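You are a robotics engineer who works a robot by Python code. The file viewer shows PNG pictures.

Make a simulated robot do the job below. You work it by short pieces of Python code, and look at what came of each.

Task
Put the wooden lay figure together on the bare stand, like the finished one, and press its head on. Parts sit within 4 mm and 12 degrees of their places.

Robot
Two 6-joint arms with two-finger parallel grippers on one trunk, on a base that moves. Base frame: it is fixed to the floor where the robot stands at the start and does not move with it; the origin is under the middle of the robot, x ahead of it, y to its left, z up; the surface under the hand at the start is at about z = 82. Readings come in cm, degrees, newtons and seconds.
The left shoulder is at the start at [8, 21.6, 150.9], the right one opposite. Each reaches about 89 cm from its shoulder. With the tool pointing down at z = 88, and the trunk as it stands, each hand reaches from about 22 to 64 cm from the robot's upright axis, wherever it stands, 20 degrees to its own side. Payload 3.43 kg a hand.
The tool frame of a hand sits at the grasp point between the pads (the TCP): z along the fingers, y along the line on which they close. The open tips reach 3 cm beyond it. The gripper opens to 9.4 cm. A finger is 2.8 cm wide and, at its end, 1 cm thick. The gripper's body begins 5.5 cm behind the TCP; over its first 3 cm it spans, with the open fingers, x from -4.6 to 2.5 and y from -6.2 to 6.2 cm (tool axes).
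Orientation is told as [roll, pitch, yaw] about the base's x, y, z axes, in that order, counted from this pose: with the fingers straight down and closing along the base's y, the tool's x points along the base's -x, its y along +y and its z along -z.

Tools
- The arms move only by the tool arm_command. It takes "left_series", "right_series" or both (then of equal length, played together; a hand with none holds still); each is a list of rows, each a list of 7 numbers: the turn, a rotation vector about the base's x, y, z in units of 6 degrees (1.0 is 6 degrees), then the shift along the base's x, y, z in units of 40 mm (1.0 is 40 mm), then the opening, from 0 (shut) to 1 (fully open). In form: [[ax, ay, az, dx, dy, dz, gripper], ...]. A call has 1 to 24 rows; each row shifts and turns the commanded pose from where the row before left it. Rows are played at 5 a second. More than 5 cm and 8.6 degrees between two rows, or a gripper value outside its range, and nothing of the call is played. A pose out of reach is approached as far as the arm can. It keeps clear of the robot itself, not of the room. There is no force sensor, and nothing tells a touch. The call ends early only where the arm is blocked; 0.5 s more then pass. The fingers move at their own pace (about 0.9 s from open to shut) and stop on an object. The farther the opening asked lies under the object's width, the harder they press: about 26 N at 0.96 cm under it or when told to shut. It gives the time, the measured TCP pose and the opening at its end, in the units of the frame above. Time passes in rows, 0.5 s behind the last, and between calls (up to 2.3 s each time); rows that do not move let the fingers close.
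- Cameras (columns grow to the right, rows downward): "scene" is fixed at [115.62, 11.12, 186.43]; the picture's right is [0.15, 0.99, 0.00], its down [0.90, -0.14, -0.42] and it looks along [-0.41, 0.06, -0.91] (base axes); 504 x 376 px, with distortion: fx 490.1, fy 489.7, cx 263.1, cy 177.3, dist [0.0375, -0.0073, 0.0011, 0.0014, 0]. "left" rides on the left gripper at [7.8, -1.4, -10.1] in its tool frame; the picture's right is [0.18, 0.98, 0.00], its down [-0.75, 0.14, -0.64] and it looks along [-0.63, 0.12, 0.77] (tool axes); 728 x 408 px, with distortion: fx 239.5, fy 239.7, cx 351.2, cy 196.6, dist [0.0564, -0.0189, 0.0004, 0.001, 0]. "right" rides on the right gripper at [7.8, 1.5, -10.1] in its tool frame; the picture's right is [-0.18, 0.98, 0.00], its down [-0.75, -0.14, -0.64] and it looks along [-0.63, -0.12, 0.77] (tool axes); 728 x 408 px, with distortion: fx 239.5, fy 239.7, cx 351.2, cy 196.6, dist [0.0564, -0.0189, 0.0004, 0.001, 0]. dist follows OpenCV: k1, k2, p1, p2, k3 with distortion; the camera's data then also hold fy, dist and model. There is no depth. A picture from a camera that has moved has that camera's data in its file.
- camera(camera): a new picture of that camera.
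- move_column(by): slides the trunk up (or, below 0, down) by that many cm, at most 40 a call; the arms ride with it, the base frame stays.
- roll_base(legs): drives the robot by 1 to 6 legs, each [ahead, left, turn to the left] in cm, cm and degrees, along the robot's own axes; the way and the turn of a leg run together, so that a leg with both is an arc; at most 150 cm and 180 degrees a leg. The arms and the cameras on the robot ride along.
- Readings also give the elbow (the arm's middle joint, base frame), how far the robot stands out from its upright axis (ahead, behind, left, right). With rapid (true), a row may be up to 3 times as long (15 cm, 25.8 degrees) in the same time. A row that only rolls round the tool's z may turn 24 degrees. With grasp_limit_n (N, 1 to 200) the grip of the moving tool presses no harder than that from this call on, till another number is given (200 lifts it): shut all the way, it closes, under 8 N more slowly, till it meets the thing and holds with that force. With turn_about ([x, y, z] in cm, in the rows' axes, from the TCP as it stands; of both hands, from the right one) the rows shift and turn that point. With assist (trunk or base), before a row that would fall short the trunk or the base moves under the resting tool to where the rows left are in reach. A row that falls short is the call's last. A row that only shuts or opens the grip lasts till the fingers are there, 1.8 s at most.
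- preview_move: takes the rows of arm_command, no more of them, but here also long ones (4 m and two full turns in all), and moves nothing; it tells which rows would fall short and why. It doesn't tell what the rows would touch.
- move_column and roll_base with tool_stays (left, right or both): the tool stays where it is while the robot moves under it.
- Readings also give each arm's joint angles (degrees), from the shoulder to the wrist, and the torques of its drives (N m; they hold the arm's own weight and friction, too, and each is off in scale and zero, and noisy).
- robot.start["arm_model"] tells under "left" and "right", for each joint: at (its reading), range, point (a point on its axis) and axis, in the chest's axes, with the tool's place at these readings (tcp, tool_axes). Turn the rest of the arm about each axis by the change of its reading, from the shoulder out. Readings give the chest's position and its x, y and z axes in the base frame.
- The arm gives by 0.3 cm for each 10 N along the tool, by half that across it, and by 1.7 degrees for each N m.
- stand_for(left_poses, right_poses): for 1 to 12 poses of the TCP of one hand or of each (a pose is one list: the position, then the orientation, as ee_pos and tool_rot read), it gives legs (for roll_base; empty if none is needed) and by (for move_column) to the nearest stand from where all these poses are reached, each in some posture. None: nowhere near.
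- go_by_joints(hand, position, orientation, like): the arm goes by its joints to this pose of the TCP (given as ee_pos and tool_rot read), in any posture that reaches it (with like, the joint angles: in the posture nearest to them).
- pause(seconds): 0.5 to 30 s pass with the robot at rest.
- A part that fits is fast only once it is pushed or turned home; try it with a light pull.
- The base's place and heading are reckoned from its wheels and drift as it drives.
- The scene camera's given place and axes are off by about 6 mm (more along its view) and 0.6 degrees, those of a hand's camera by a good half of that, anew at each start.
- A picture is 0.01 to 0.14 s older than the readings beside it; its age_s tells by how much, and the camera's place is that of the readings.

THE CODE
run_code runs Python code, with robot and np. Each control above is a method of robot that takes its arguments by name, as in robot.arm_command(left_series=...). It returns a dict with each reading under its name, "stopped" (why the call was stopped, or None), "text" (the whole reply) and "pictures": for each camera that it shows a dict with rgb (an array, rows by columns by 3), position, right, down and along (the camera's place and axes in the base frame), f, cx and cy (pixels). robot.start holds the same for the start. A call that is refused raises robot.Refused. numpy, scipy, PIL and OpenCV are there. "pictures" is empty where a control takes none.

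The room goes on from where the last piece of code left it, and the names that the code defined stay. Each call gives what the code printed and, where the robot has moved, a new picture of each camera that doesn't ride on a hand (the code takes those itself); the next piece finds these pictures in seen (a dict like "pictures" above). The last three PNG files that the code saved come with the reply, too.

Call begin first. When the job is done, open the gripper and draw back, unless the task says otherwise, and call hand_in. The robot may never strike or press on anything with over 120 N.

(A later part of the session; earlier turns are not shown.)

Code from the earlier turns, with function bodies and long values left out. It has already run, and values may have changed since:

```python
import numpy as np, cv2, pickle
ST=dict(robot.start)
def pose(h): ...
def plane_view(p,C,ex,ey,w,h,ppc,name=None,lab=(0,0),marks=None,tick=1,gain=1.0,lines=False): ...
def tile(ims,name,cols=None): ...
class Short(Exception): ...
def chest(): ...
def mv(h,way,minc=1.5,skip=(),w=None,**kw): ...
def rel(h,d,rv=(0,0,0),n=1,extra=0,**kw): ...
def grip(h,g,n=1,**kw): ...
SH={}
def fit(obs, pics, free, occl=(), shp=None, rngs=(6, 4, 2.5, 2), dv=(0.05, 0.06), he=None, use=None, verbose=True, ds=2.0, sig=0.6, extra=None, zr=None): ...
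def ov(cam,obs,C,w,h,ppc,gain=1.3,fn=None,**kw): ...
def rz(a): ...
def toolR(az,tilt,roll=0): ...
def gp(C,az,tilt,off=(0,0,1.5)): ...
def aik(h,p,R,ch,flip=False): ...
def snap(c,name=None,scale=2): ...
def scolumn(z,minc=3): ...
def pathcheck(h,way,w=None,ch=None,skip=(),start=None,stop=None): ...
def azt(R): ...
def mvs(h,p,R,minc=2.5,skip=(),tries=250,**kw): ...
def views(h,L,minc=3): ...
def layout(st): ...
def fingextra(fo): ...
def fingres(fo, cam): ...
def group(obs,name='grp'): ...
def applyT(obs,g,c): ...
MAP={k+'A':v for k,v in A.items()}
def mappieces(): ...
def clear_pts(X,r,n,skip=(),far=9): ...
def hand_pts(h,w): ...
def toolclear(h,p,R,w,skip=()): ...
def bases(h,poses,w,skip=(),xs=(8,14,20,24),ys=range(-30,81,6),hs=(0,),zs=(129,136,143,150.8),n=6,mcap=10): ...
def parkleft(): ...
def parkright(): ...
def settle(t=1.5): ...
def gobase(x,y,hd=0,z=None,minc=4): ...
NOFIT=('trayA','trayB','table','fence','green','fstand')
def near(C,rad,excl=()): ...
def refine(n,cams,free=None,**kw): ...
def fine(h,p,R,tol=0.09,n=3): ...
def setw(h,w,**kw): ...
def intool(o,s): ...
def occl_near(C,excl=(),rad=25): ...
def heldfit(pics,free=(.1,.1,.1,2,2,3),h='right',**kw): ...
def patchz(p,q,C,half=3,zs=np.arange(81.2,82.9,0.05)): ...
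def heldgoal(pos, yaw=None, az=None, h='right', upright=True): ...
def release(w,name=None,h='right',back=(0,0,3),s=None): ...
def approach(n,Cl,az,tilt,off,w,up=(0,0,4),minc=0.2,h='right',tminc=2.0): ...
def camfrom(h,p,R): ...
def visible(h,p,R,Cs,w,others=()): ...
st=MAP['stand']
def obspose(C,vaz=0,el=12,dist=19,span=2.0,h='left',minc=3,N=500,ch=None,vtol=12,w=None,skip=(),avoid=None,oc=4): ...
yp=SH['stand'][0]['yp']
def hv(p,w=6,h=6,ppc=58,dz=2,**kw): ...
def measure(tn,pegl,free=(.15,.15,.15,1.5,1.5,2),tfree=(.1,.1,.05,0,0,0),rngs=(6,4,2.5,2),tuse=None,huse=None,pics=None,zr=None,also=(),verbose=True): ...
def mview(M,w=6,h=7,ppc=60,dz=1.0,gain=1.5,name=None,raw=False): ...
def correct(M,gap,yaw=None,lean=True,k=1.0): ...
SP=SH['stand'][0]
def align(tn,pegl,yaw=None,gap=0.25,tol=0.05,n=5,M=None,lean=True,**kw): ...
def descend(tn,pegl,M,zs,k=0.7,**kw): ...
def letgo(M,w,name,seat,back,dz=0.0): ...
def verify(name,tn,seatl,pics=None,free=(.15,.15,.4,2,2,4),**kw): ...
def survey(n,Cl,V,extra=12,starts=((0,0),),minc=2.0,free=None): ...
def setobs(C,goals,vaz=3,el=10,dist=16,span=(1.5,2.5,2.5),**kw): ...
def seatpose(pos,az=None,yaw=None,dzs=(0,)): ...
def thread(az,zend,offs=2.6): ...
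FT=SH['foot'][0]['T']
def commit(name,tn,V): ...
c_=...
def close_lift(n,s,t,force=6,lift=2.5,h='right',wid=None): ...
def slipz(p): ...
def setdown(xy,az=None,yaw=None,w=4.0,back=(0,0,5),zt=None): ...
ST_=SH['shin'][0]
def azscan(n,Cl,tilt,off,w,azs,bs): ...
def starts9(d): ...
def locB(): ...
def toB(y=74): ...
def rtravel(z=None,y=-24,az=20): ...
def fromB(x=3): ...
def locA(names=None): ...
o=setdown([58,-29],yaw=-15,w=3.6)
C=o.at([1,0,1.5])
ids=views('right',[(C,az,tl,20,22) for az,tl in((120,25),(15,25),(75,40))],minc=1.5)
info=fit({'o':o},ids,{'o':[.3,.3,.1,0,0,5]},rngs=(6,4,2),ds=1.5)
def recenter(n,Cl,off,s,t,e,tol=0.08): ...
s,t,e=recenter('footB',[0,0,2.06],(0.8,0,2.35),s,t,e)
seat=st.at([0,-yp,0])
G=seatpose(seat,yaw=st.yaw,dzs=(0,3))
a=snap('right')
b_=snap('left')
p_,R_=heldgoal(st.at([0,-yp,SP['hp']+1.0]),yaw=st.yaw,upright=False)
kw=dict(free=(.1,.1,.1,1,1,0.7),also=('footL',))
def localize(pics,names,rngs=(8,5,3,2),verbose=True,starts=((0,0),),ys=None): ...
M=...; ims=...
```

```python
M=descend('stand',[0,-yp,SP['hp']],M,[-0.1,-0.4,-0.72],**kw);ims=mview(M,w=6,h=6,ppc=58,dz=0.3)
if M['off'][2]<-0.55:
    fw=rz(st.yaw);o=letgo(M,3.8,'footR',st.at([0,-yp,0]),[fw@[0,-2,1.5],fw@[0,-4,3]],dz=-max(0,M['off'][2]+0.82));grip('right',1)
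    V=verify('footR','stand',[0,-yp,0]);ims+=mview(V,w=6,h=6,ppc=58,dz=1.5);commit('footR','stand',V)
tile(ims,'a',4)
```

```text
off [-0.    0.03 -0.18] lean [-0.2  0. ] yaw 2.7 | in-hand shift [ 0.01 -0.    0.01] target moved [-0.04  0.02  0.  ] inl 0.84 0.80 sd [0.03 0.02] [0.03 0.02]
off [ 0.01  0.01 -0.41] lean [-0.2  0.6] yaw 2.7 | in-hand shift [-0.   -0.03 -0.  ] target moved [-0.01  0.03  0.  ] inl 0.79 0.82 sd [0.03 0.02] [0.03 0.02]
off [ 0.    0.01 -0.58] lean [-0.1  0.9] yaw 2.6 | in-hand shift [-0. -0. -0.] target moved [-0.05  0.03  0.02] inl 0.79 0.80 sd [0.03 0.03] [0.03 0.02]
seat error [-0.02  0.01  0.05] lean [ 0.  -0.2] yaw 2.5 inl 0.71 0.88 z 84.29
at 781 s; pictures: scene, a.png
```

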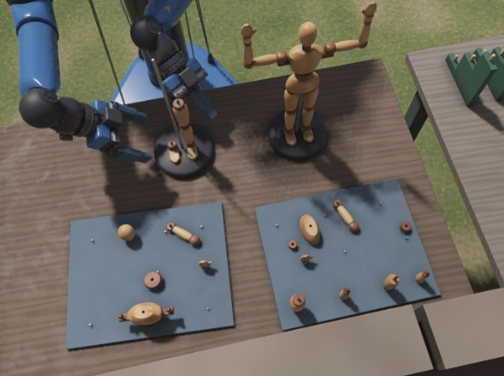

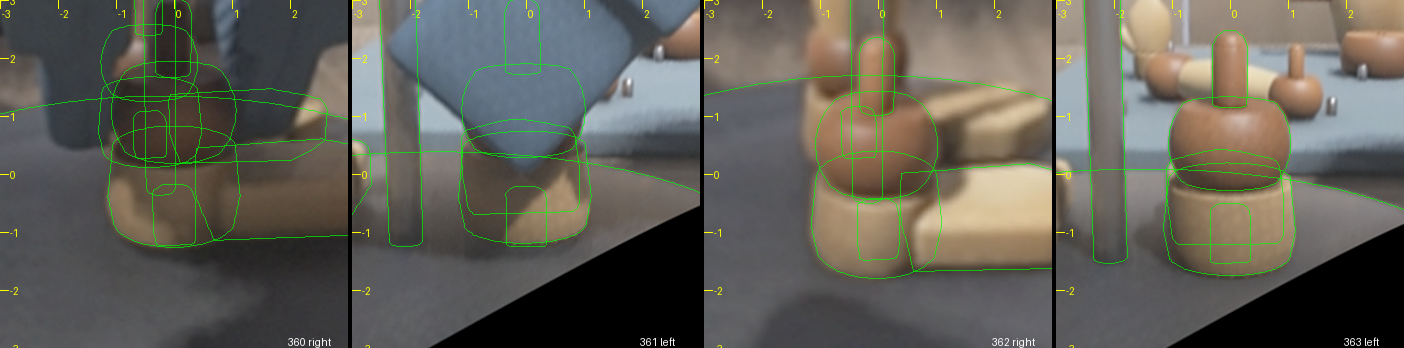

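```python
def parkleft():
    c,Ac=chest();hd=ST['robot x, y, heading'][2]
    return mvs('left',c+rz(hd)@[6,68,-28],toolR(92+hd,45),minc=2.5)
print(rtravel(),parkleft())
for n,Cl,off,L in(('shinB',[0,0,4.9],(0,0,1.7),((-10,45),(-20,50),(-5,50))),('kneeB',[0,0,.81],(0.93,0,2.5),((-10,42),(-30,42))),('farm2',[0,0,3],(0,0,1.7),((-10,30),))):
    o=MAP[n]
    for az,tl in L:
        g1=gp(o.at(Cl),az,tl,off);print(n,az,tl,toolclear('right',*g1,4,skip=(n,))[:2])
        for r_ in bases('right',[g1,(g1[0]+[0,0,6],g1[1])],4,xs=(14,),ys=(68,72,76),zs=(120,124,128,134,140),n=2,mcap=14): print('  ',r_)
```

```text
(7.05, 'other', 'finger') (4.85, 'thighL', 'body')
shinB -10 45 [(2.77, 'farm2', 'finger'), (3.05, 'trayB', 'finger')]
   (25.9, 28, (6.31, 'fig', 'elbow'), (14, 68, 0, 120))
   (25.9, 26, (6.67, 'fig', 'elbow'), (14, 72, 0, 120))
shinB -20 50 [(2.36, 'farm2', 'finger'), (3.05, 'trayB', 'finger')]
   (25.9, 30, (8.31, 'fig', 'elbow'), (14, 68, 0, 120))
   (25.9, 29, (8.98, 'fig', 'elbow'), (14, 72, 0, 120))
shinB -5 50 [(2.88, 'farm2', 'finger'), (3.05, 'trayB', 'finger')]
   (25.9, 32, (6.0, 'fig', 'elbow'), (14, 68, 0, 120))
   (25.9, 30, (7.27, 'fig', 'elbow'), (14, 72, 0, 120))
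kneeB -10 42 [(0.17, 'trayB', 'finger'), (1.11, 'table', 'finger')]
   (25.9, 40, (8.55, 'table', 'elbow'), (14, 76, 0, 128))
   (25.9, 39, (9.08, 'fig', 'fore'), (14, 76, 0, 134))
kneeB -30 42 [(0.17, 'trayB', 'finger'), (1.11, 'table', 'finger')]
   (25.9, 40, (9.06, 'green', 'upper'), (14, 76, 0, 128))
   (25.9, 39, (9.06, 'table', 'elbow'), (14, 72, 0, 128))
farm2 -10 30 [(1.21, 'trayB', 'finger'), (2.15, 'table', 'finger')]
   (17.2, 6, (5.68, 'fig', 'upper'), (14, 72, 0, 120))
   (15.5, 7, (4.2, 'fig', 'upper'), (14, 68, 0, 120))
at 792 s; pictures: scene
```

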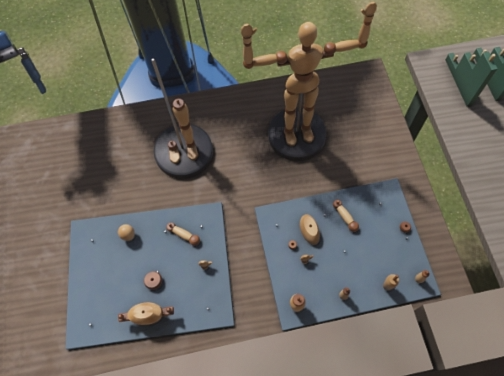

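```python
def toB(y=73):
    gobase(-14,-8);gobase(-14,y,0,140);rtravel(y=-19,az=0,z=102);gobase(-2,y);locB();gobase(13.5,y)
toB()
print(mvs('right',[78,52,111],toolR(-10,45),minc=4));scolumn(126);settle(1)
cams=survey('shinB',[0,0,4.5],[(-50,45,22),(-15,45,22),(5,48,22)],minc=2.5,extra=14,starts=starts9(0.5)[:5])
s,t,e=approach('shinB',[0,0,4.9],-12,47,(0,0,1.7),3.9,up=rz(-12)@[-4,0,3])
s,t,e=recenter('shinB',[0,0,4.9],(0,0,1.7),s,t,e)
tile([ov(c_,[MAP['shinB']],t.at([0,0,4.5]),6,11,40) for c_ in cams]+[ov(s,[t],t.at([0,0,4.5]),7,11,40,gain=1.5)],'a')
```

```text
{'left': (27.67, 'table', 'upper'), 'right': (18.99, 'table', 'finger')}
base [-14.73, -7.84, -0.3] [-14.88, -8.09, 139.85]
{'left': (42.5, 'table', 'upper'), 'right': (16.45, 'green', 'finger')}
base [-13.92, 74.04, -0.1] [-14.08, 74.07, 139.96]
{'left': (32.13, 'green', 'upper'), 'right': (8.36, 'green', 'finger')}
base [-1.65, 72.86, -0.2] [-1.81, 72.81, 139.8]
drift [-0.26 -0.21 -0.05] yaw 0.41 inl 0.80
{'left': (18.48, 'green', 'upper'), 'right': (8.08, 'green', 'finger')}
base [13.25, 73.36, -0.3] [13.54, 73.06, 139.87]
(8.66, 'green', 'finger')
skip [98.37 37.26 87.47] -50 45 [92.33 42.16 94.42] goal clearance (1.93, 'farm2', 'finger')
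366 (4.8, 'farm2', 'finger')
367 (4.7, 'fig', 'fore')
drift [-0.02  0.22 -0.02] yaw 0.30 inl 0.87
shinB shin [98.37 37.49 82.96] yaw -0.4 lean [0. 0.] sd [0.02 0.   0.01 0.   0.   0.  ] n 344 inl 0.93
   moved [ 0.01 -0.    0.01]
at grasp [(0.72, 'shinB', 'finger'), (2.68, 'farm2', 'finger'), (3.05, 'trayB', 'finger')]
pre (1.42, 'farm2', 'finger')
down [(0.66, 'shinB', 'finger'), (2.69, 'farm2', 'finger'), (3.06, 'trayB', 'finger')]
pose err [-0.06  0.19 -0.07] part in tool - wanted [ 0.04  0.08 -0.  ] inl 0.87
at 835 s; pictures: scene, a.png
```

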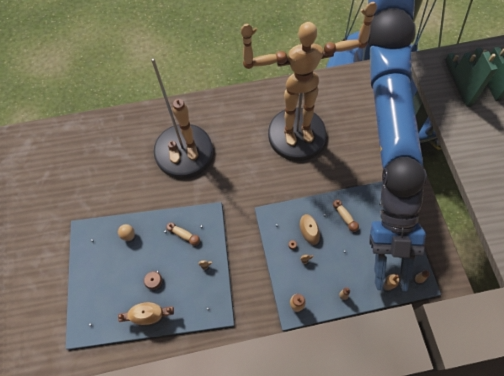

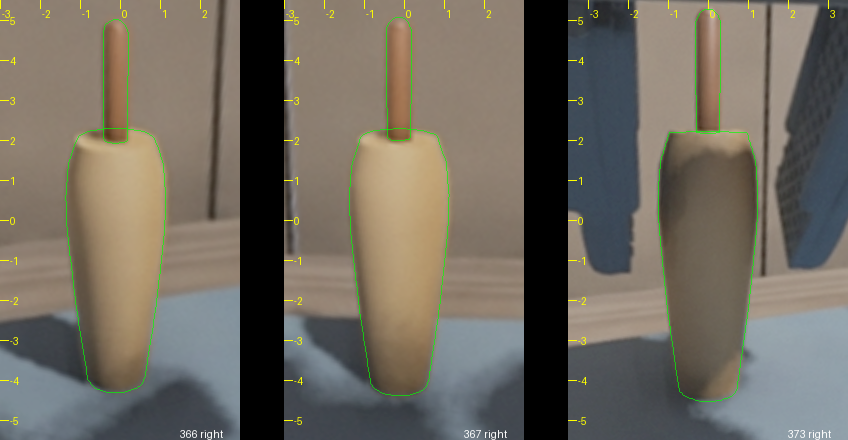

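```python
s1,s2=close_lift('shinB',s,t,wid=1.9,lift=9)
im=[hv(s2,7,11,36,dz=4.5)]
print(mvs('right',[80,52,99],pose('right')[1],minc=2.5));scolumn(140)
cams=fromB(4.5)
def built(): return [n for n in near(MAP['stand'].pos,13)]
def hover(tn,pegl,seatl,az=None,yaw=None,span=(1.5,2.5,2.5),el=8,vaz=3,dz=1.0,side=(0,-4,2.5),oc=4,dist=16,minc=0.4):
    T=MAP[tn];G=seatpose(T.at(seatl),az=az,yaw=yaw,dzs=(0,2,4));print('seat clearance',toolclear('right',*G[0],ST['right_gripper_width'])[:3])
    pk=T.at(pegl);p_,R_=heldgoal(pk+rz(st.yaw)@np.array(side,float),az=az,yaw=yaw,upright=False)
    setobs(pk+[0,0,0.7],G+[(p_,R_)],span=span,el=el,vaz=vaz,oc=oc,dist=dist)
    print(mvs('right',p_,R_,minc=1.3));a=snap('right');b_=snap('left');localize([a,b_],built())
    heldfit([a],dv=(0,0),free=(.05,.05,.2,1,0.3,0.01))
    p_,R_=heldgoal(T.at(pegl)+[0,0,dz],az=az,yaw=yaw,upright=False);print(mv('right',[(p_,R_)],minc=minc,step=0.8))
ftR=MAP['footR'];FH=SH['foot'][0]['H']
hover('footR',[0,0,FT],[0,0,FH],az=st.yaw+90,span=(1.5,2.5,3))
kw=dict(free=(.12,.12,.1,1.5,1.5,0),also=('stand','footL','shinL'),tfree=(.05,.05,.04,0,0,0))
M=measure('footR',[0,0,FT],**kw)
tile(im+mview(M,w=7,h=11,ppc=36,dz=2,raw=True),'a')
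```

```text
width 2.35 2.35
(4.97, 'fig', 'elbow')
{'left': (18.13, 'green', 'upper'), 'right': (8.5, 'green', 'body')}
base [-15.27, 73.02, -0.1] [-15.98, 72.78, 139.85]
{'left': (42.51, 'table', 'upper'), 'right': (14.33, 'table', 'held')}
base [-15.91, -6.32, 0.0] [-15.83, -6.86, 139.74]
{'left': (26.05, 'table', 'upper'), 'right': (16.06, 'table', 'held')}
base [4.24, -8.63, 0.1] [4.3, -8.32, 139.83]
drift [ 0.16 -0.72  0.02] yaw -0.16 inl 0.79
seat clearance [(0.9, 'rod', 'finger'), (1.49, 'shinL', 'finger'), (2.15, 'footR', 'finger')]
observer (1, 8, 17.4, 9) (4.34, 'stand', 'finger')
(4.1, 'footR', 'held')
drift [ 0.01 -0.05  0.03] yaw -0.00 inl 0.66
held shin [59.24 -8.28 90.67] yaw 104.6 lean [-0.5  0.2] shift [ 0.02 -0.    0.08] sd [0.01 0.03 0.01 0.63 0.08 0.01] inl 0.70
(0.55, 'rod', 'held')
off [0.09 0.12 1.  ] lean [0.2 0.1] yaw 104.2 | in-hand shift [ 0.   -0.02  0.01] target moved [-0.06  0.03  0.05] inl 0.71 0.80 sd [0.02 0.02] [0.02 0.02]
at 878 s; pictures: scene, a.png
```

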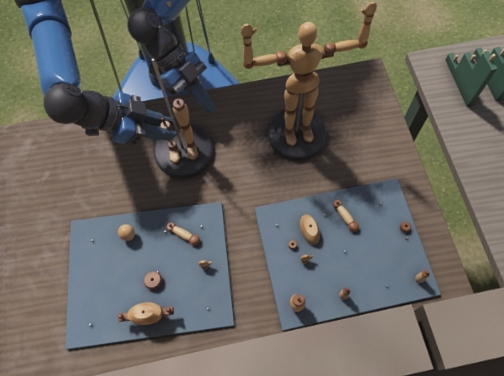

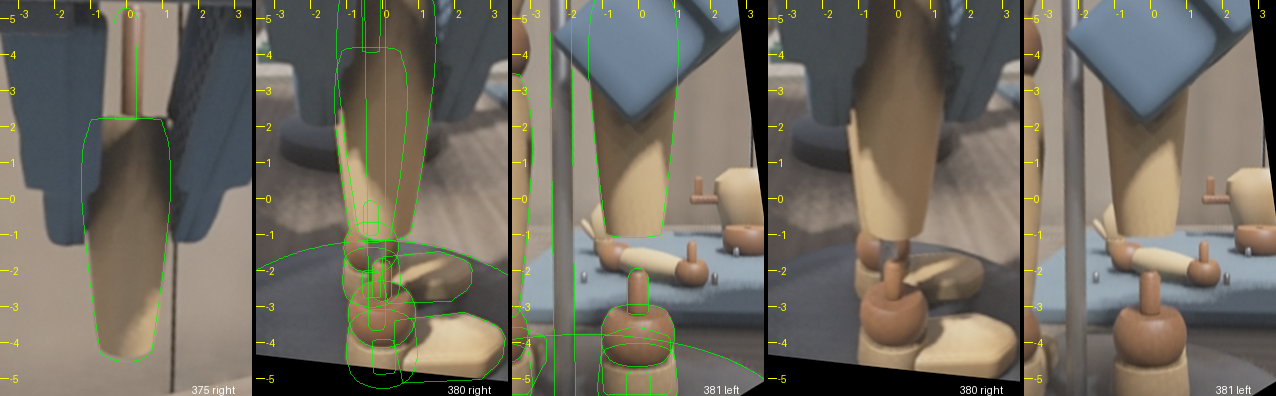

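```python
def finish(name,tn,pegl,seatn,seatl,M,zs,wopen,back,kw,yaw=None,vfree=(.15,.15,.4,2,2,0),vh=8,lean=True,pre=0.12):
    M=align(tn,pegl,yaw=yaw,M=M,gap=0.25,tol=0.07,n=4,lean=lean,**kw);ims=mview(M,w=6,h=vh,ppc=40,dz=0.8);V=None
    if np.linalg.norm(M['off'][:2])<pre and min(M['info']['inl']['h'],M['info']['inl']['t'])>0.45:
        M=descend(tn,pegl,M,zs,**kw);ims+=mview(M,w=6,h=vh,ppc=40,dz=0)
        if M['off'][2]<zs[-1]+0.2:
            seat=MAP[seatn].at(seatl);rest=M['w'].pos[2]-seat[2];print('rest',round(rest,2))
            letgo(M,wopen,name,seat,back,dz=-max(0,min(rest-0.1,0.25)));grip('right',1)
            V=verify(name,seatn,seatl,free=vfree);ims+=mview(V,w=6,h=vh,ppc=40,dz=vh/2-1.5);commit(name,seatn,V)
    tile(ims,'a',6);return M,V
fw=rz(st.yaw);BACK=[fw@[0,-2.5,0.8],fw@[0,-4,1.5]]
kw=dict(free=(.06,.08,.08,0.7,0.7,0),also=('stand','footL','shinL'),tfree=(.05,.05,.04,0,0,0))
M,V=finish('shinR','footR',[0,0,FT],'footR',[0,0,FH],M,[-0.1,-0.4,-0.75,-1.0],4.4,BACK,kw,vh=10)
```

```text
off [ 0.03 -0.04  0.38] lean [0.8 0.4] yaw 104.1 | in-hand shift [-0.01 -0.03  0.01] target moved [-0.05  0.03  0.04] inl 0.77 0.75 sd [0.02 0.02] [0.02 0.02]
off [ 0.07 -0.11  0.22] lean [ 0.2 -0. ] yaw 104.1 | in-hand shift [-0. -0. -0.] target moved [-0.04  0.03  0.04] inl 0.78 0.75 sd [0.02 0.02] [0.02 0.02]
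off [0.08 0.08 0.27] lean [0.2 0.1] yaw 104.1 | in-hand shift [ 0.    0.02 -0.01] target moved [-0.03  0.03  0.05] inl 0.86 0.77 sd [0.02 0.02] [0.02 0.02]
off [-0.02 -0.01  0.12] lean [-0.1  0.2] yaw 104.1 | in-hand shift [ 0.   -0.01  0.  ] target moved [-0.04  0.02  0.04] inl 0.68 0.76 sd [0.02 0.02] [0.02 0.02]
off [-0.13  0.01 -0.01] lean [0.3 0.3] yaw 104.1 | in-hand shift [-0.02  0.03 -0.01] target moved [-0.03  0.02  0.04] inl 0.85 0.75 sd [0.02 0.02] [0.02 0.02]
off [ 0.03 -0.   -0.4 ] lean [0.3 0.2] yaw 104.1 | in-hand shift [ 0.01 -0.04  0.03] target moved [-0.04  0.03  0.03] inl 0.74 0.74 sd [0.02 0.02] [0.02 0.02]
off [-0.04  0.07 -0.86] lean [0.2 0.1] yaw 104.1 | in-hand shift [-0.01  0.01 -0.  ] target moved [-0.04  0.08  0.07] inl 0.83 0.60 sd [0.02 0.02] [0.02 0.02]
off [-0.01  0.06 -0.95] lean [-0.2 -0.5] yaw 104.1 | in-hand shift [ 0.01  0.03 -0.  ] target moved [-0.02  0.01  0.04] inl 0.78 0.71 sd [0.02 0.02] [0.02 0.02]
rest 0.33
seat error [-0.02  0.02 -0.05] lean [0.1 0. ] yaw 104.1 inl 0.83 0.71 z 86.91
at 891 s; pictures: scene, a.png
```

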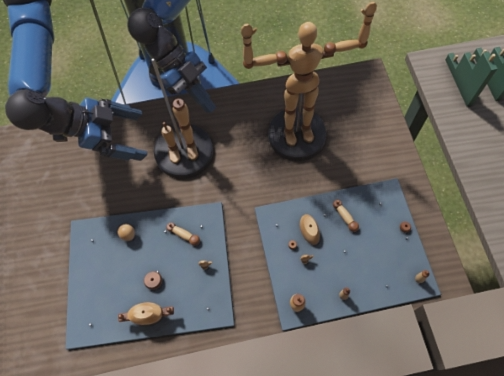

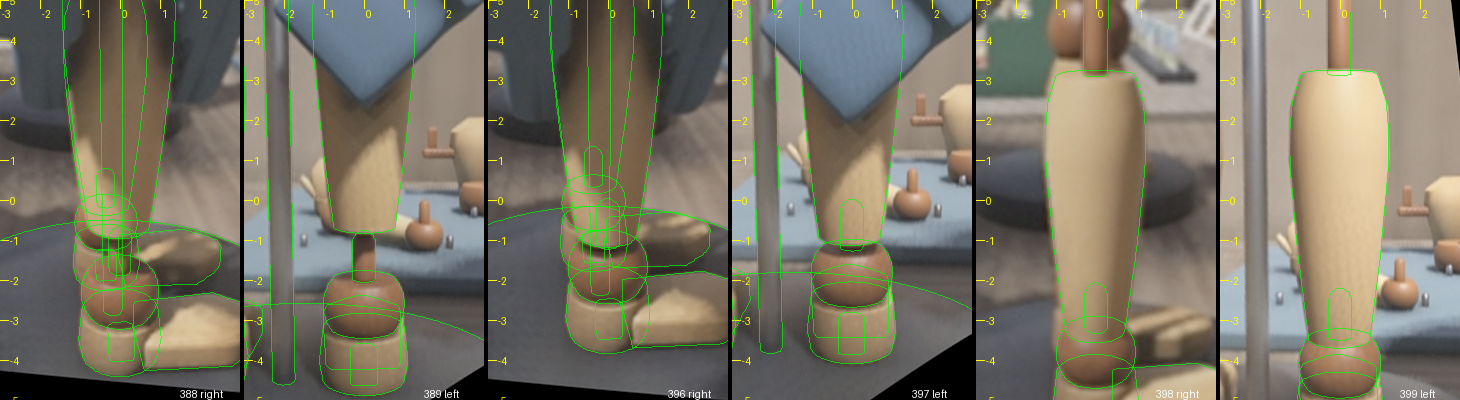

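```python
print(rtravel(),parkleft());toB()
print(mvs('right',[72,52,104],toolR(-10,42),minc=4));scolumn(134);settle(1)
cams=survey('kneeB',[0,0,0.8],[(-70,20,21),(-25,35,21),(5,30,22)],minc=2.5,extra=16,starts=starts9(0.5)[:5])
KO=(0.88,0,2.45)
s,t,e=approach('kneeB',[0,0,0.81],-25,42,KO,3.7,up=(0,0,4),minc=-0.05)
s,t,e=recenter('kneeB',[0,0,0.81],KO,s,t,e)
tile([ov(c_,[MAP['kneeB']],t.at([0,0,.8]),6,6,50) for c_ in cams]+[ov(s,[t],t.at([0,0,.8]),8,6,50,gain=1.5)],'a')
```

```text
(6.53, 'shinR', 'finger') (3.19, 'thighL', 'body')
{'left': (26.38, 'table', 'upper'), 'right': (18.88, 'table', 'finger')}
base [-13.73, -7.71, 0.4] [-13.94, -7.6, 139.91]
{'left': (41.44, 'table', 'upper'), 'right': (15.65, 'green', 'finger')}
base [-13.62, 71.91, -0.6] [-13.37, 72.17, 139.78]
{'left': (30.93, 'green', 'upper'), 'right': (7.34, 'green', 'finger')}
base [-1.34, 72.83, 0.0] [-1.54, 73.06, 139.89]
drift [ 0.06 -0.8  -0.03] yaw -0.02 inl 0.82
{'left': (18.58, 'green', 'upper'), 'right': (6.05, 'green', 'finger')}
base [13.47, 72.78, -0.1] [13.72, 73.31, 139.83]
(6.81, 'green', 'finger')
402 (5.7, 'kneeB', 'finger')
403 (5.22, 'trayB', 'finger')
404 (4.46, 'fig', 'fore')
drift [ 0.19  0.14 -0.04] yaw -0.04 inl 0.76
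kneeB knee [87.08 43.37 82.95] yaw -0.6 lean [0. 0.] sd [0.01 0.01 0.01 0.   0.   0.  ] n 138 inl 0.88
   moved [-0.06  0.03  0.03]
at grasp [(0.12, 'trayB', 'finger'), (0.67, 'kneeB', 'finger'), (1.07, 'table', 'finger')]
pre (4.13, 'trayB', 'finger')
down [(0.13, 'trayB', 'finger'), (0.64, 'kneeB', 'finger'), (1.07, 'table', 'finger')]
pose err [-0.05  0.02 -0.2 ] part in tool - wanted [ 0.17 -0.    0.11] inl 0.70
recentre [ 0.05 -0.    0.03]
at 948 s; pictures: scene, a.png
```

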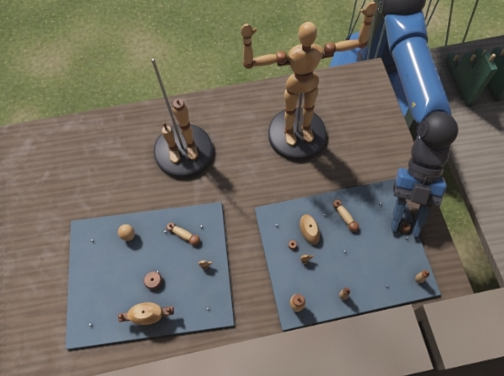

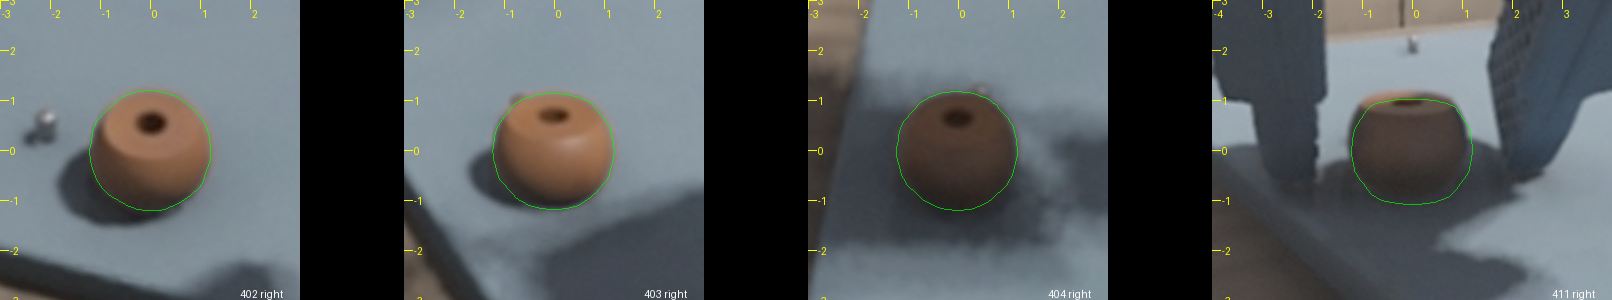

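```python
rel('right',[0,0,0.12],extra=2);s=snap('right');t=MAP['kneeB'].copy();t.pos[2]+=0.1
fit({'o':t},[s],{'o':[.06,.06,.2,0,0,0]},dv=(0,0),rngs=(4,2.5,2),ds=1.5);print(s['tR'].T@(t.at([0,0,.81])-s['tp']))
s1,s2=close_lift('kneeB',s,t,wid=1.85,lift=9)
heldfit([s2],dv=(0,0),free=(.05,.05,.2,0.3,0.3,0.01));im=[hv(s2,6,6,45,dz=.8)]
scolumn(140);cams=fromB(4.5)
shR=MAP['shinR']
hover('shinR',[0,0,ST_['T']],[0,0,ST_['H']],az=st.yaw+90,span=(1.5,2.5,3),el=3)
kw=dict(free=(.1,.12,.1,1.0,1.0,0),also=('stand','kneeL','thighL','shinL'),tfree=(.06,.06,.04,0.4,0.4,0))
M=measure('shinR',[0,0,ST_['T']],**kw)
tile(im+mview(M,w=6,h=7,ppc=45,dz=.5,raw=True),'a')
```

```text
o knee [87.11 43.42 83.19] yaw -0.6 lean [0. 0.] sd [0.05 0.03 0.02 0.   0.   0.  ] n 28 inl 1.00
[0.8  0.09 2.38]
width 2.33 2.33
held knee [87.13 43.3  92.03] yaw -0.5 lean [ 0.1 -0.1] shift [-0.01 -0.1   0.01] sd [0.03 0.02 0.01 0.29 0.28 0.01] inl 0.98
{'left': (18.57, 'green', 'upper'), 'right': (7.45, 'green', 'body')}
base [-14.99, 73.95, -0.4] [-15.48, 73.26, 139.8]
{'left': (42.75, 'table', 'upper'), 'right': (14.27, 'green', 'finger')}
base [-16.32, -9.02, -0.5] [-16.46, -8.8, 139.92]
{'left': (26.67, 'table', 'upper'), 'right': (18.57, 'table', 'held')}
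base [4.76, -7.56, -0.2] [4.64, -7.82, 139.82]
drift [-0.08  0.13 -0.  ] yaw 0.06 inl 0.78
seat clearance [(0.26, 'shinR', 'finger'), (0.87, 'rod', 'finger'), (1.5, 'kneeL', 'finger')]
observer (1, 3, 16.8, 7) (4.08, 'fig', 'finger')
(3.86, 'shinR', 'held')
drift [-0.06 -0.19  0.01] yaw -0.01 inl 0.67
held knee [59.3  -8.76 98.56] yaw 117.2 lean [-0.1  0.2] shift [-0.    0.01 -0.  ] sd [0.01 0.05 0.02 0.84 0.3  0.01] inl 0.92
(0.57, 'rod', 'held')
off [-0.07  0.01  1.18] lean [ 0.2 -0.1] yaw 116.7 | in-hand shift [ 0.   -0.07  0.02] target moved [-0.05  0.03  0.05] inl 0.89 0.90 sd [0.02 0.02] [0.02 0.02]
at 990 s; pictures: scene, a.png
```

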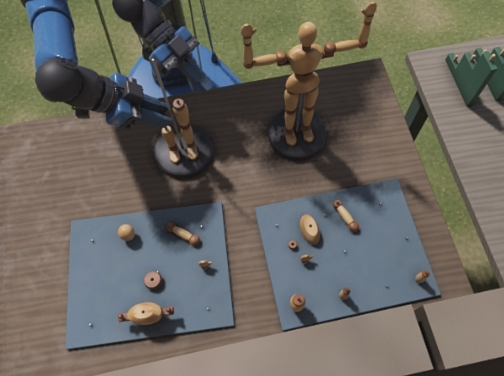

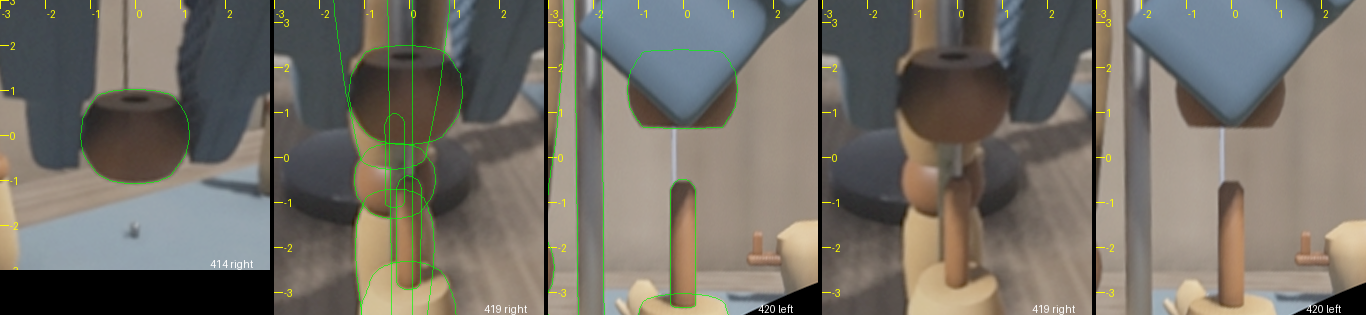

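```python
print({n:round(float(o.pos[2]),2) for n,o in MAP.items()})
dz=84.24-MAP['stand'].pos[2]
for n,o in MAP.items():
    if n in built() or n in('fig','fstand'): o.pos[2]+=dz
    elif n=='table': o.pos[2]=82.08
    elif n not in('fence','green'): o.pos[2]=83.08
def applyT(obs,g,c):
    for o in obs: z=o.pos[2];o.pos=g.pos+g.R@(o.pos-c);o.R=g.R@o.R;o.pos[2]=z
kw=dict(free=(.06,.08,.08,0.5,0.5,0),also=('stand','kneeL','thighL','shinL'),tfree=(.06,.06,.04,0.4,0.4,0))
fw=rz(st.yaw);BACK=[fw@[0,-2.5,0.8],fw@[0,-4,1.5]]
M,V=finish('kneeR','shinR',[0,0,ST_['T']],'shinR',[0,0,ST_['H']],M,[-0.1,-0.45,-0.9,-1.6,-2.2,-2.5],4.4,BACK,kw,vh=7,vfree=(.15,.15,.4,1,1,0))
```

```text
{'waistA': 82.9, 'chestA': 82.9, 'headA': 82.9, 'uarmA': 82.9, 'handA': 82.9, 'pelvisB': 82.93, 'uarmB': 82.89, 'neckB': 82.93, 'handB': 82.93, 'thighB': 82.94, 'farm1': 82.92, 'farm2': 82.93, 'stand': 84.16, 'fig': 83.96, 'fstand': 84.19, 'trayA': 82.97, 'trayB': 82.97, 'table': 82.02, 'fence': -0.03, 'green': 81.91, 'footL': 84.25, 'shinL': 86.89, 'kneeL': 93.5, 'thighL': 95.09, 'footR': 84.21, 'shinR': 86.83}
off [0.01 0.02 0.23] lean [ 0.3 -0.1] yaw 116.6 | in-hand shift [-0.    0.04 -0.01] target moved [-0.05  0.03  0.04] inl 0.91 0.88 sd [0.02 0.02] [0.02 0.02]
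off [-0.01  0.03 -0.09] lean [ 0.3 -0.2] yaw 116.7 | in-hand shift [-0.   -0.05  0.02] target moved [-0.03  0.03  0.03] inl 0.87 0.88 sd [0.02 0.02] [0.02 0.02]
off [ 0.05 -0.04 -0.44] lean [ 0.4 -0.1] yaw 116.7 | in-hand shift [-0.    0.04 -0.02] target moved [-0.03  0.01  0.03] inl 0.92 0.83 sd [0.02 0.02] [0.02 0.02]
off [ 0.05 -0.04 -0.91] lean [ 0.5 -0.2] yaw 116.7 | in-hand shift [-0.   -0.09  0.03] target moved [-0.04  0.02  0.04] inl 0.84 0.83 sd [0.02 0.02] [0.02 0.02]
off [-0.01 -0.01 -1.52] lean [ 0.4 -0. ] yaw 116.7 | in-hand shift [ 0.02  0.08 -0.03] target moved [-0.04  0.03  0.04] inl 0.90 0.78 sd [0.02 0.02] [0.02 0.03]
off [-0.   -0.   -2.24] lean [ 0.5 -0. ] yaw 116.7 | in-hand shift [ 0.01 -0.03 -0.  ] target moved [-0.05  0.02  0.03] inl 0.88 0.80 sd [0.02 0.02] [0.02 0.03]
off [ 0.01  0.01 -2.54] lean [0.3 0.1] yaw 116.6 | in-hand shift [-0.01 -0.03  0.02] target moved [-0.05  0.04  0.02] inl 0.85 0.80 sd [0.02 0.03] [0.02 0.03]
rest 0.3
seat error [-0.    0.01 -0.01] lean [0.3 0.1] yaw 116.6 inl 0.89 0.83 z 93.54
at 1004 s; pictures: scene, a.png
```

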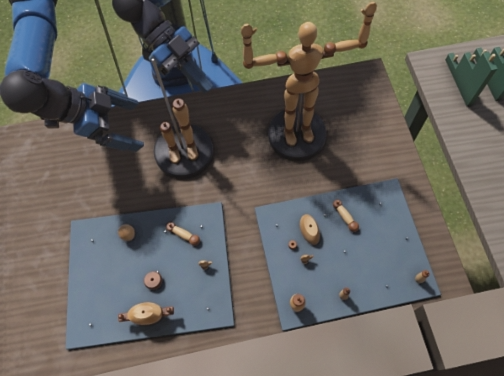

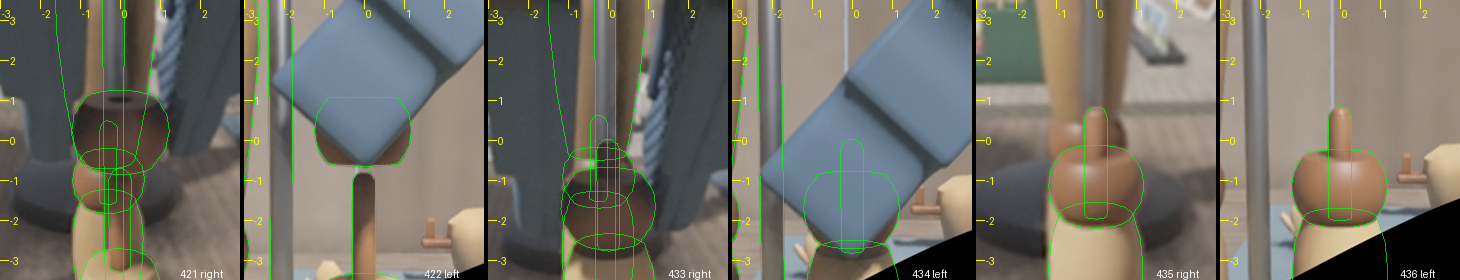

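```python
print(rtravel(),parkleft());print(MAP['stand'],MAP['fig'],MAP['thighB'],MAP['pelvisB'],MAP['table'])
o=MAP['thighB']
for az,tl in((30,50),(50,50),(70,50),(70,42),(10,50),(0,45)):
    g1=gp(o.at([0,0,4.75]),az,tl,(0,0,1.7));print(az,tl,toolclear('right',*g1,4.4,skip=('thighB',))[:2])
    for r_ in bases('right',[g1,(g1[0]+[0,0,6],g1[1])],4.4,xs=(20,23,25),ys=range(-24,40,4),zs=(122,128,134,140),hs=(0,20),n=2,mcap=12): print('  ',r_)
```

```text
mv miss [-0.28  0.41  0.38] 0.39037076638620305
(6.93, 'kneeR', 'finger') (5.91, 'thighL', 'body')
stand [58.94 -2.91 84.24] yaw 2.5 lean [0. 0.] fig [59.13 24.85 84.03] yaw 2.1 lean [0. 0.] thigh [99.53 16.43 83.08] yaw -0.6 lean [0. 0.] pelvis [83.93 22.52 83.08] yaw 98.3 lean [0. 0.] table [41.83 -2.41 82.08] yaw 2.4 lean [0. 0.]
30 50 [(2.92, 'trayB', 'finger'), (3.85, 'handB', 'body')]
   (21.2, 41, (4.72, 'thighL', 'elbow'), (20, 36, 0, 122))
   (21.0, 37, (4.63, 'fig', 'upper'), (23, 36, 0, 122))
50 50 [(2.92, 'trayB', 'finger'), (3.92, 'table', 'finger')]
   (23.8, 17, (6.17, 'shinR', 'elbow'), (23, -16, 20, 122))
   (23.8, 14, (7.09, 'rod', 'elbow'), (25, -16, 20, 128))
70 50 [(2.92, 'trayB', 'finger'), (3.92, 'table', 'finger')]
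   (23.8, 24, (6.61, 'kneeR', 'upper'), (25, -12, 20, 122))
   (23.8, 13, (7.2, 'rod', 'upper'), (23, -12, 20, 122))
70 42 [(2.93, 'trayB', 'finger'), (3.93, 'table', 'finger')]
   (23.8, 18, (7.0, 'rod', 'upper'), (25, -12, 20, 122))
   (21.9, 18, (5.08, 'rod', 'upper'), (25, -8, 20, 128))
10 50 [(2.92, 'trayB', 'finger'), (3.69, 'neckB', 'cam')]
   (20.3, 46, (4.24, 'thighL', 'elbow'), (20, 28, 0, 122))
   (20.1, 19, (4.2, 'fig', 'elbow'), (25, 28, 20, 128))
0 45 [(2.92, 'trayB', 'finger'), (3.12, 'pelvisB', 'cam')]
   (20.5, 27, (4.36, 'thighL', 'upper'), (23, 24, 20, 134))
   (20.3, 30, (4.27, 'thighL', 'upper'), (23, 24, 20, 128))
at 1015 s; pictures: scene
```

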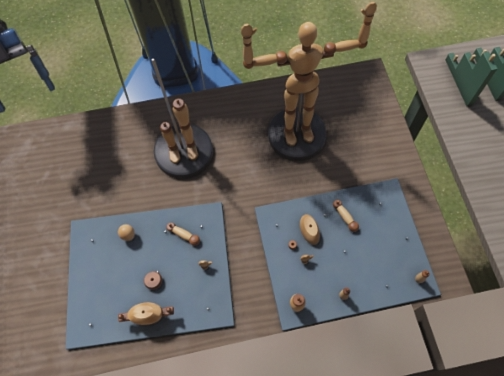

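```python
for p_,R_ in(([50,-30,104],toolR(125,38)),([52,-30,100],toolR(135,30)),([52,-25,100],toolR(120,40))):
    print(aik('right',p_,R_,chest()))
mvs('right',[54,-26,101],toolR(125,36));p=snap('right','a')
c_=chest()[0];print(c_)
```

```text
(array([  13.82,   21.7 ,    0.  ,   98.17,   41.9 , -142.51, -109.85]), np.float64(-27.51413532239505))
(array([   9.62,   22.35,    0.  ,   92.55,   25.31, -137.21, -129.16]), np.float64(-22.209360086485503))
(array([   8.75,   20.2 ,    0.  ,   92.03,   42.03, -131.39, -105.42]), np.float64(-16.39071143771841))
Traceback (most recent call last):
  File "code100", line 4, in <module>
    mvs('right',[54,-26,101],toolR(125,36));p=snap('right','a')
    ~~~^^^^^^^^^^^^^^^^^^^^^^^^^^^^^^^^^^^^
  File "code35", line 48, in mvs
    if m<-1: raise Short('goal out of reach %s %s'%(q,m))
             ^^^^^^^^^^^^^^^^^^^^^^^^^^^^^^^^^^^^^^^^^^^^
Short: goal out of reach [   7.71   24.48    0.     88.87   36.49 -133.3  -111.76] -18.296536393193378
at 1015 s; pictures: none, as the robot has not moved
```

```python
c_=chest()[0];found=None
for h,vaz in(('left',-110),('right',120),('left',-130),('right',140)):
    for z in(-32,-36,-40):
        try:
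            pl,Rl,desc=obspose(c_+[8,0,z],vaz=vaz,el=0,dist=38,span=[6,2,4],h=h,vtol=25,N=600,minc=5);print(h,z,pl,azt(Rl),desc);found=found or (h,pl,Rl);break
        except Short as e: pass
h,pl,Rl=found;print(mvs(h,pl,Rl,minc=4));p=snap(h)
plane_view(p,c_+[5,0,-35],np.array([1.,0,0]),np.array([0,0,1.]),70,50,16,'a',lab=(5,-35),tick=5,lines=True,gain=1.4)
```

```text
Traceback (most recent call last):
  File "code101", line 8, in <module>
    h,pl,Rl=found;print(mvs(h,pl,Rl,minc=4));p=snap(h)
    ^^^^^^^
TypeError: cannot unpack non-iterable NoneType object
at 1015 s; pictures: none, as the robot has not moved
```

```python
gobase(23,-15,20)
print(mvs('right',[84,-8,112],toolR(50,50),minc=4));scolumn(123);settle(1)
o=MAP['thighB']
cams=survey('thighB',[0,0,4.5],[(85,45,23),(60,48,22),(35,50,23)],minc=2.5,extra=20,starts=starts9(0.5)[:5])
tile([ov(c_,[MAP[n] for n in('thighB','handB','neckB','pelvisB','farm1')],o.at([-4,3,3]),26,14,18) for c_ in cams],'a')
```

```text
{'left': (21.59, 'table', 'upper'), 'right': (14.34, 'headA', 'finger')}
base [23.25, -11.72, 20.9] [22.92, -11.66, 139.91]
(14.2, 'headA', 'finger')
Traceback (most recent call last):
  File "code102", line 3, in <module>
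    print(mvs('right',[84,-8,112],toolR(50,50),minc=4));scolumn(123);settle(1)
                                                        ~~~~~~~^^^^^
  File "code29", line 22, in scolumn
    if min(v[0] for v in r.values())<minc: raise Short('column clearance %s'%r)
                                           ^^^^^^^^^^^^^^^^^^^^^^^^^^^^^^^^^^^^
Short: column clearance {'left': (14.88, 'table', 'upper'), 'right': (0.42, 'table', 'upper')}
at 1021 s; pictures: scene
```

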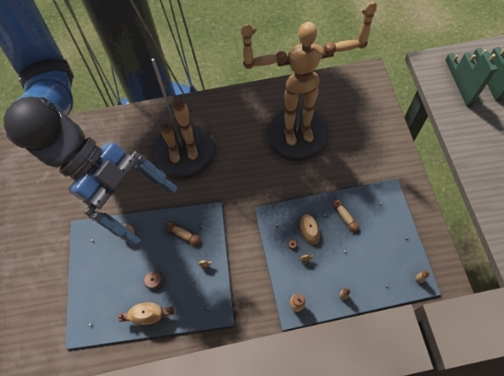

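```python
o=MAP['thighB'];c_=chest()[0];hd=ST['robot x, y, heading'][2]
for cz in(124,127,130):
    print(cz);azscan('thighB',[0,0,4.75],48,(0,0,1.7),4.4,(50,60,70),[(c_[0],c_[1],hd,cz),(c_[0]+1,c_[1]-2,hd,cz)])
```

```text
124
50 [(2.92, 'trayB', 'finger'), (4.81, 'handA', 'cam')] [(27, (4.17, 'shinR')), (26, (5.36, 'kneeR'))]
60 [(2.92, 'trayB', 'finger'), (4.19, 'handA', 'cam')] [(21, (5.76, 'shinR')), (20, (6.89, 'shinR'))]
70 [(2.92, 'trayB', 'finger'), (4.87, 'handA', 'cam')] [(11, (6.93, 'rod')), (10, (8.05, 'rod'))]
127
50 [(2.92, 'trayB', 'finger'), (4.81, 'handA', 'cam')] [(21, (4.8, 'rod')), (20, (5.88, 'rod'))]
60 [(2.92, 'trayB', 'finger'), (4.19, 'handA', 'cam')] [(15, (5.78, 'rod')), (14, (6.93, 'rod'))]
70 [(2.92, 'trayB', 'finger'), (4.87, 'handA', 'cam')] [(2, (6.95, 'rod')), (0, (8.04, 'rod'))]
130
50 [(2.92, 'trayB', 'finger'), (4.81, 'handA', 'cam')] [(14, (4.67, 'rod')), (12, (5.76, 'rod'))]
60 [(2.92, 'trayB', 'finger'), (4.19, 'handA', 'cam')] [(6, (5.77, 'rod')), (4, (6.89, 'rod'))]
70 [(2.92, 'trayB', 'finger'), (4.87, 'handA', 'cam')] ['-', '-']
at 1021 s; pictures: none, as the robot has not moved
```

```python
ids=views('right',[([88,-3,85],45,30,26,22),([88,-3,85],10,25,26,22)],minc=4)
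localize(ids,['waistA','chestA','uarmA','handA','headA'],starts=starts9(0.5))
print(mvs('right',[93,4,110],toolR(55,48),minc=4));scolumn(126);settle(1)
cams=survey('thighB',[0,0,4.5],[(80,48,24),(55,46,22),(38,50,23)],minc=2.5,extra=20,starts=starts9(0.4)[:5])
s,t,e=approach('thighB',[0,0,4.75],55,48,(0,0,1.7),4.5,up=rz(55)@[-4,0,3])
s,t,e=recenter('thighB',[0,0,4.75],(0,0,1.7),s,t,e)
tile([ov(c_,[MAP['thighB']],t.at([0,0,4.5]),6,11,40) for c_ in cams]+[ov(s,[t],t.at([0,0,4.5]),7,11,40,gain=1.5)],'a')
```

```text
437 (7.24, 'uarmA', 'finger')
438 (6.31, 'rod', 'fore')
drift [ 0.06 -0.16 -0.05] yaw -0.24 inl 0.85
(6.64, 'rod', 'fore')
439 (5.59, 'chestA', 'cam')
440 (5.29, 'thighB', 'finger')
skip [99.7  16.21 87.58] 38 50 [93.39  9.4  94.15] goal clearance (2.16, 'kneeR', 'elbow')
drift [-0.04  0.03  0.02] yaw -0.09 inl 0.83
thighB thigh [99.69 16.29 83.05] yaw -0.9 lean [0. 0.] sd [0.01 0.02 0.01 0.   0.   0.  ] n 335 inl 0.89
   moved [ 0.04  0.06 -0.03]
at grasp [(0.72, 'thighB', 'finger'), (2.9, 'trayB', 'finger'), (3.9, 'table', 'finger')]
pre (4.07, 'thighB', 'finger')
down [(0.71, 'thighB', 'finger'), (2.9, 'trayB', 'finger'), (3.85, 'handA', 'cam')]
pose err [-0.04 -0.03  0.11] part in tool - wanted [-0.07  0.04 -0.06] inl 0.80
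at 1040 s; pictures: scene, a.png
```

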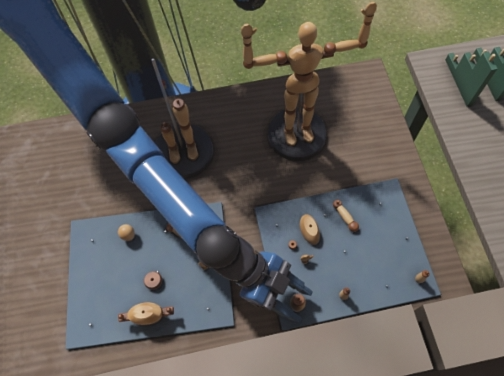

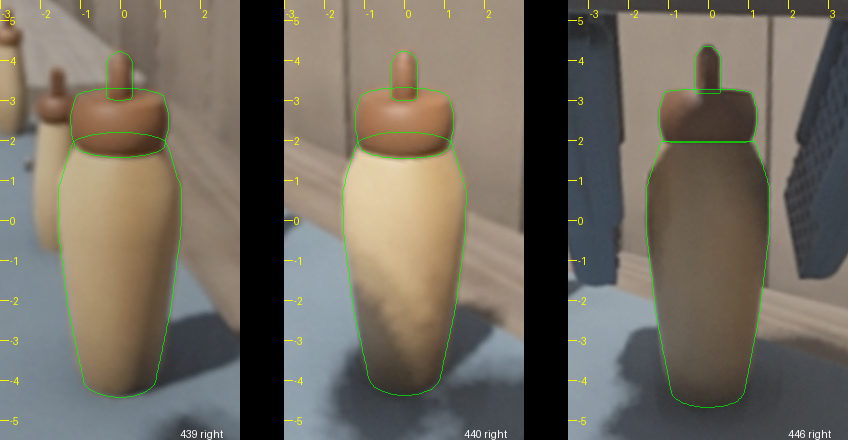

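```python
s1,s2=close_lift('thighB',s,t,wid=2.5,lift=8)
im=[hv(s2,7,11,36,dz=4.5)]
print(mvs('right',[92,0,99],pose('right')[1],minc=2.5));scolumn(140);print(rtravel())
hd=ST['robot x, y, heading'][2];gobase(8,-16,hd);c_=chest()[0];gobase(c_[0],c_[1],0);gobase(4.5,-10,0)
cams=locA()
knR=MAP['kneeR'];KH=SH['knee'][0]['H']
hover('shinR',[0,0,ST_['T']],[0,0,ST_['H']+KH],az=st.yaw+90,span=(1.5,2.5,3),el=3,minc=0.15,side=(0,-4,2.5))
kw=dict(free=(.1,.12,.1,1.2,1.2,0),also=('stand','kneeL','thighL','kneeR'),tfree=(.06,.06,.04,0.4,0.4,0))
M=measure('shinR',[0,0,ST_['T']],**kw)
tile(im+mview(M,w=7,h=11,ppc=36,dz=2,raw=True),'a')
```

```text
width 2.97 2.97
(5.77, 'rod', 'upper')
(10.4, 'headA', 'held')
{'left': (22.49, 'table', 'upper'), 'right': (10.43, 'headA', 'held')}
base [7.14, -15.65, 20.4] [7.5, -16.1, 140.19]
{'left': (25.46, 'table', 'upper'), 'right': (13.97, 'kneeR', 'held')}
base [7.0, -16.27, -0.0] [7.13, -15.87, 140.17]
{'left': (25.44, 'table', 'upper'), 'right': (16.17, 'table', 'held')}
base [4.71, -9.8, -0.0] [4.47, -9.49, 140.1]
mv miss [-0.28  0.47  0.1 ] 0.2030867479921254
mv miss [ 0.18 -0.61  0.13] 0.30259702634819313
drift [-0.18  0.02 -0.01] yaw 0.37 inl 0.77
seat clearance [(1.22, 'rod', 'finger'), (1.4, 'thighL', 'finger'), (2.19, 'shinR', 'finger')]
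observer (1, 3, 16.8, 9) (6.09, 'thighL', 'body')
mv miss [-0.07  0.49 -0.45] 0.3903162524815451
(4.06, 'shinR', 'held')
drift [ 0.08 -0.06  0.02] yaw -0.00 inl 0.61
held thigh [59.01 -8.33 98.37] yaw 37.4 lean [0.6 0.6] shift [ 0.02  0.01 -0.09] sd [0.01 0.02 0.01 0.32 0.09 0.01] inl 0.76
(0.2, 'rod', 'held')
off [ 0.13 -0.31  1.26] lean [ 0.7 -0.2] yaw 37.0 | in-hand shift [-0.01 -0.01  0.02] target moved [-0.04  0.    0.04] inl 0.71 0.61 sd [0.02 0.02] [0.04 0.03]
at 1078 s; pictures: scene, a.png
```

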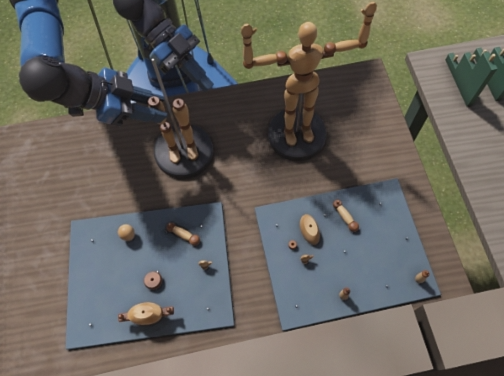

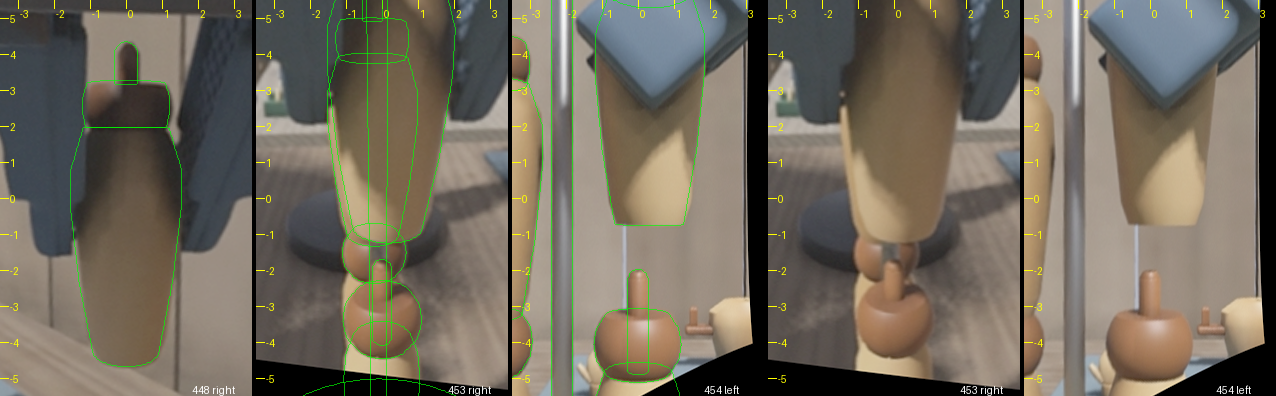

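```python
kw=dict(free=(.06,.08,.08,0.7,0.7,0),also=('stand','kneeL','thighL','kneeR'),tfree=(.05,.05,.04,0.3,0.3,0))
fw=rz(st.yaw);BACK=[fw@[0,-2.5,0.8],fw@[0,-4,1.5]]
M,V=finish('thighR','shinR',[0,0,ST_['T']],'kneeR',[0,0,KH],M,[-0.1,-0.4,-0.75,-0.95],5.0,BACK,kw,vh=10)
```

```text
off [ 0.08 -0.01  0.54] lean [ 0.1 -0.1] yaw 36.9 | in-hand shift [ 0.01 -0.01 -0.  ] target moved [-0.03  0.01  0.01] inl 0.76 0.74 sd [0.02 0.02] [0.03 0.03]
off [-0.   -0.08  0.36] lean [ 0.2 -0.1] yaw 36.8 | in-hand shift [-0.01  0.    0.  ] target moved [-0.04  0.01  0.01] inl 0.73 0.75 sd [0.02 0.02] [0.03 0.03]
off [0.02 0.04 0.22] lean [ 0.2 -0.3] yaw 36.8 | in-hand shift [-0.01 -0.    0.01] target moved [-0.04  0.01  0.02] inl 0.73 0.74 sd [0.02 0.02] [0.03 0.03]
off [-0.    0.01 -0.1 ] lean [ 0.2 -0.4] yaw 36.9 | in-hand shift [0. 0. 0.] target moved [-0.04  0.01  0.01] inl 0.74 0.74 sd [0.02 0.02] [0.03 0.03]
off [-0.01  0.02 -0.45] lean [ 0.3 -0.1] yaw 36.8 | in-hand shift [ 0.    0.   -0.01] target moved [-0.05  0.01  0.01] inl 0.71 0.74 sd [0.02 0.02] [0.03 0.03]
off [-0.    0.   -0.69] lean [ 0.3 -0. ] yaw 36.8 | in-hand shift [-0.01 -0.01  0.  ] target moved [-0.06  0.02 -0.02] inl 0.70 0.73 sd [0.02 0.02] [0.03 0.03]
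off [ 0.03  0.02 -1.01] lean [ 0.3 -0.1] yaw 36.9 | in-hand shift [ 0.    0.01 -0.  ] target moved [-0.04  0.01  0.01] inl 0.68 0.74 sd [0.02 0.02] [0.03 0.03]
rest 0.22
seat error [-0.03  0.01  0.02] lean [-0.1  0.1] yaw 36.9 inl 0.76 0.83 z 95.20
at 1089 s; pictures: scene, a.png
```

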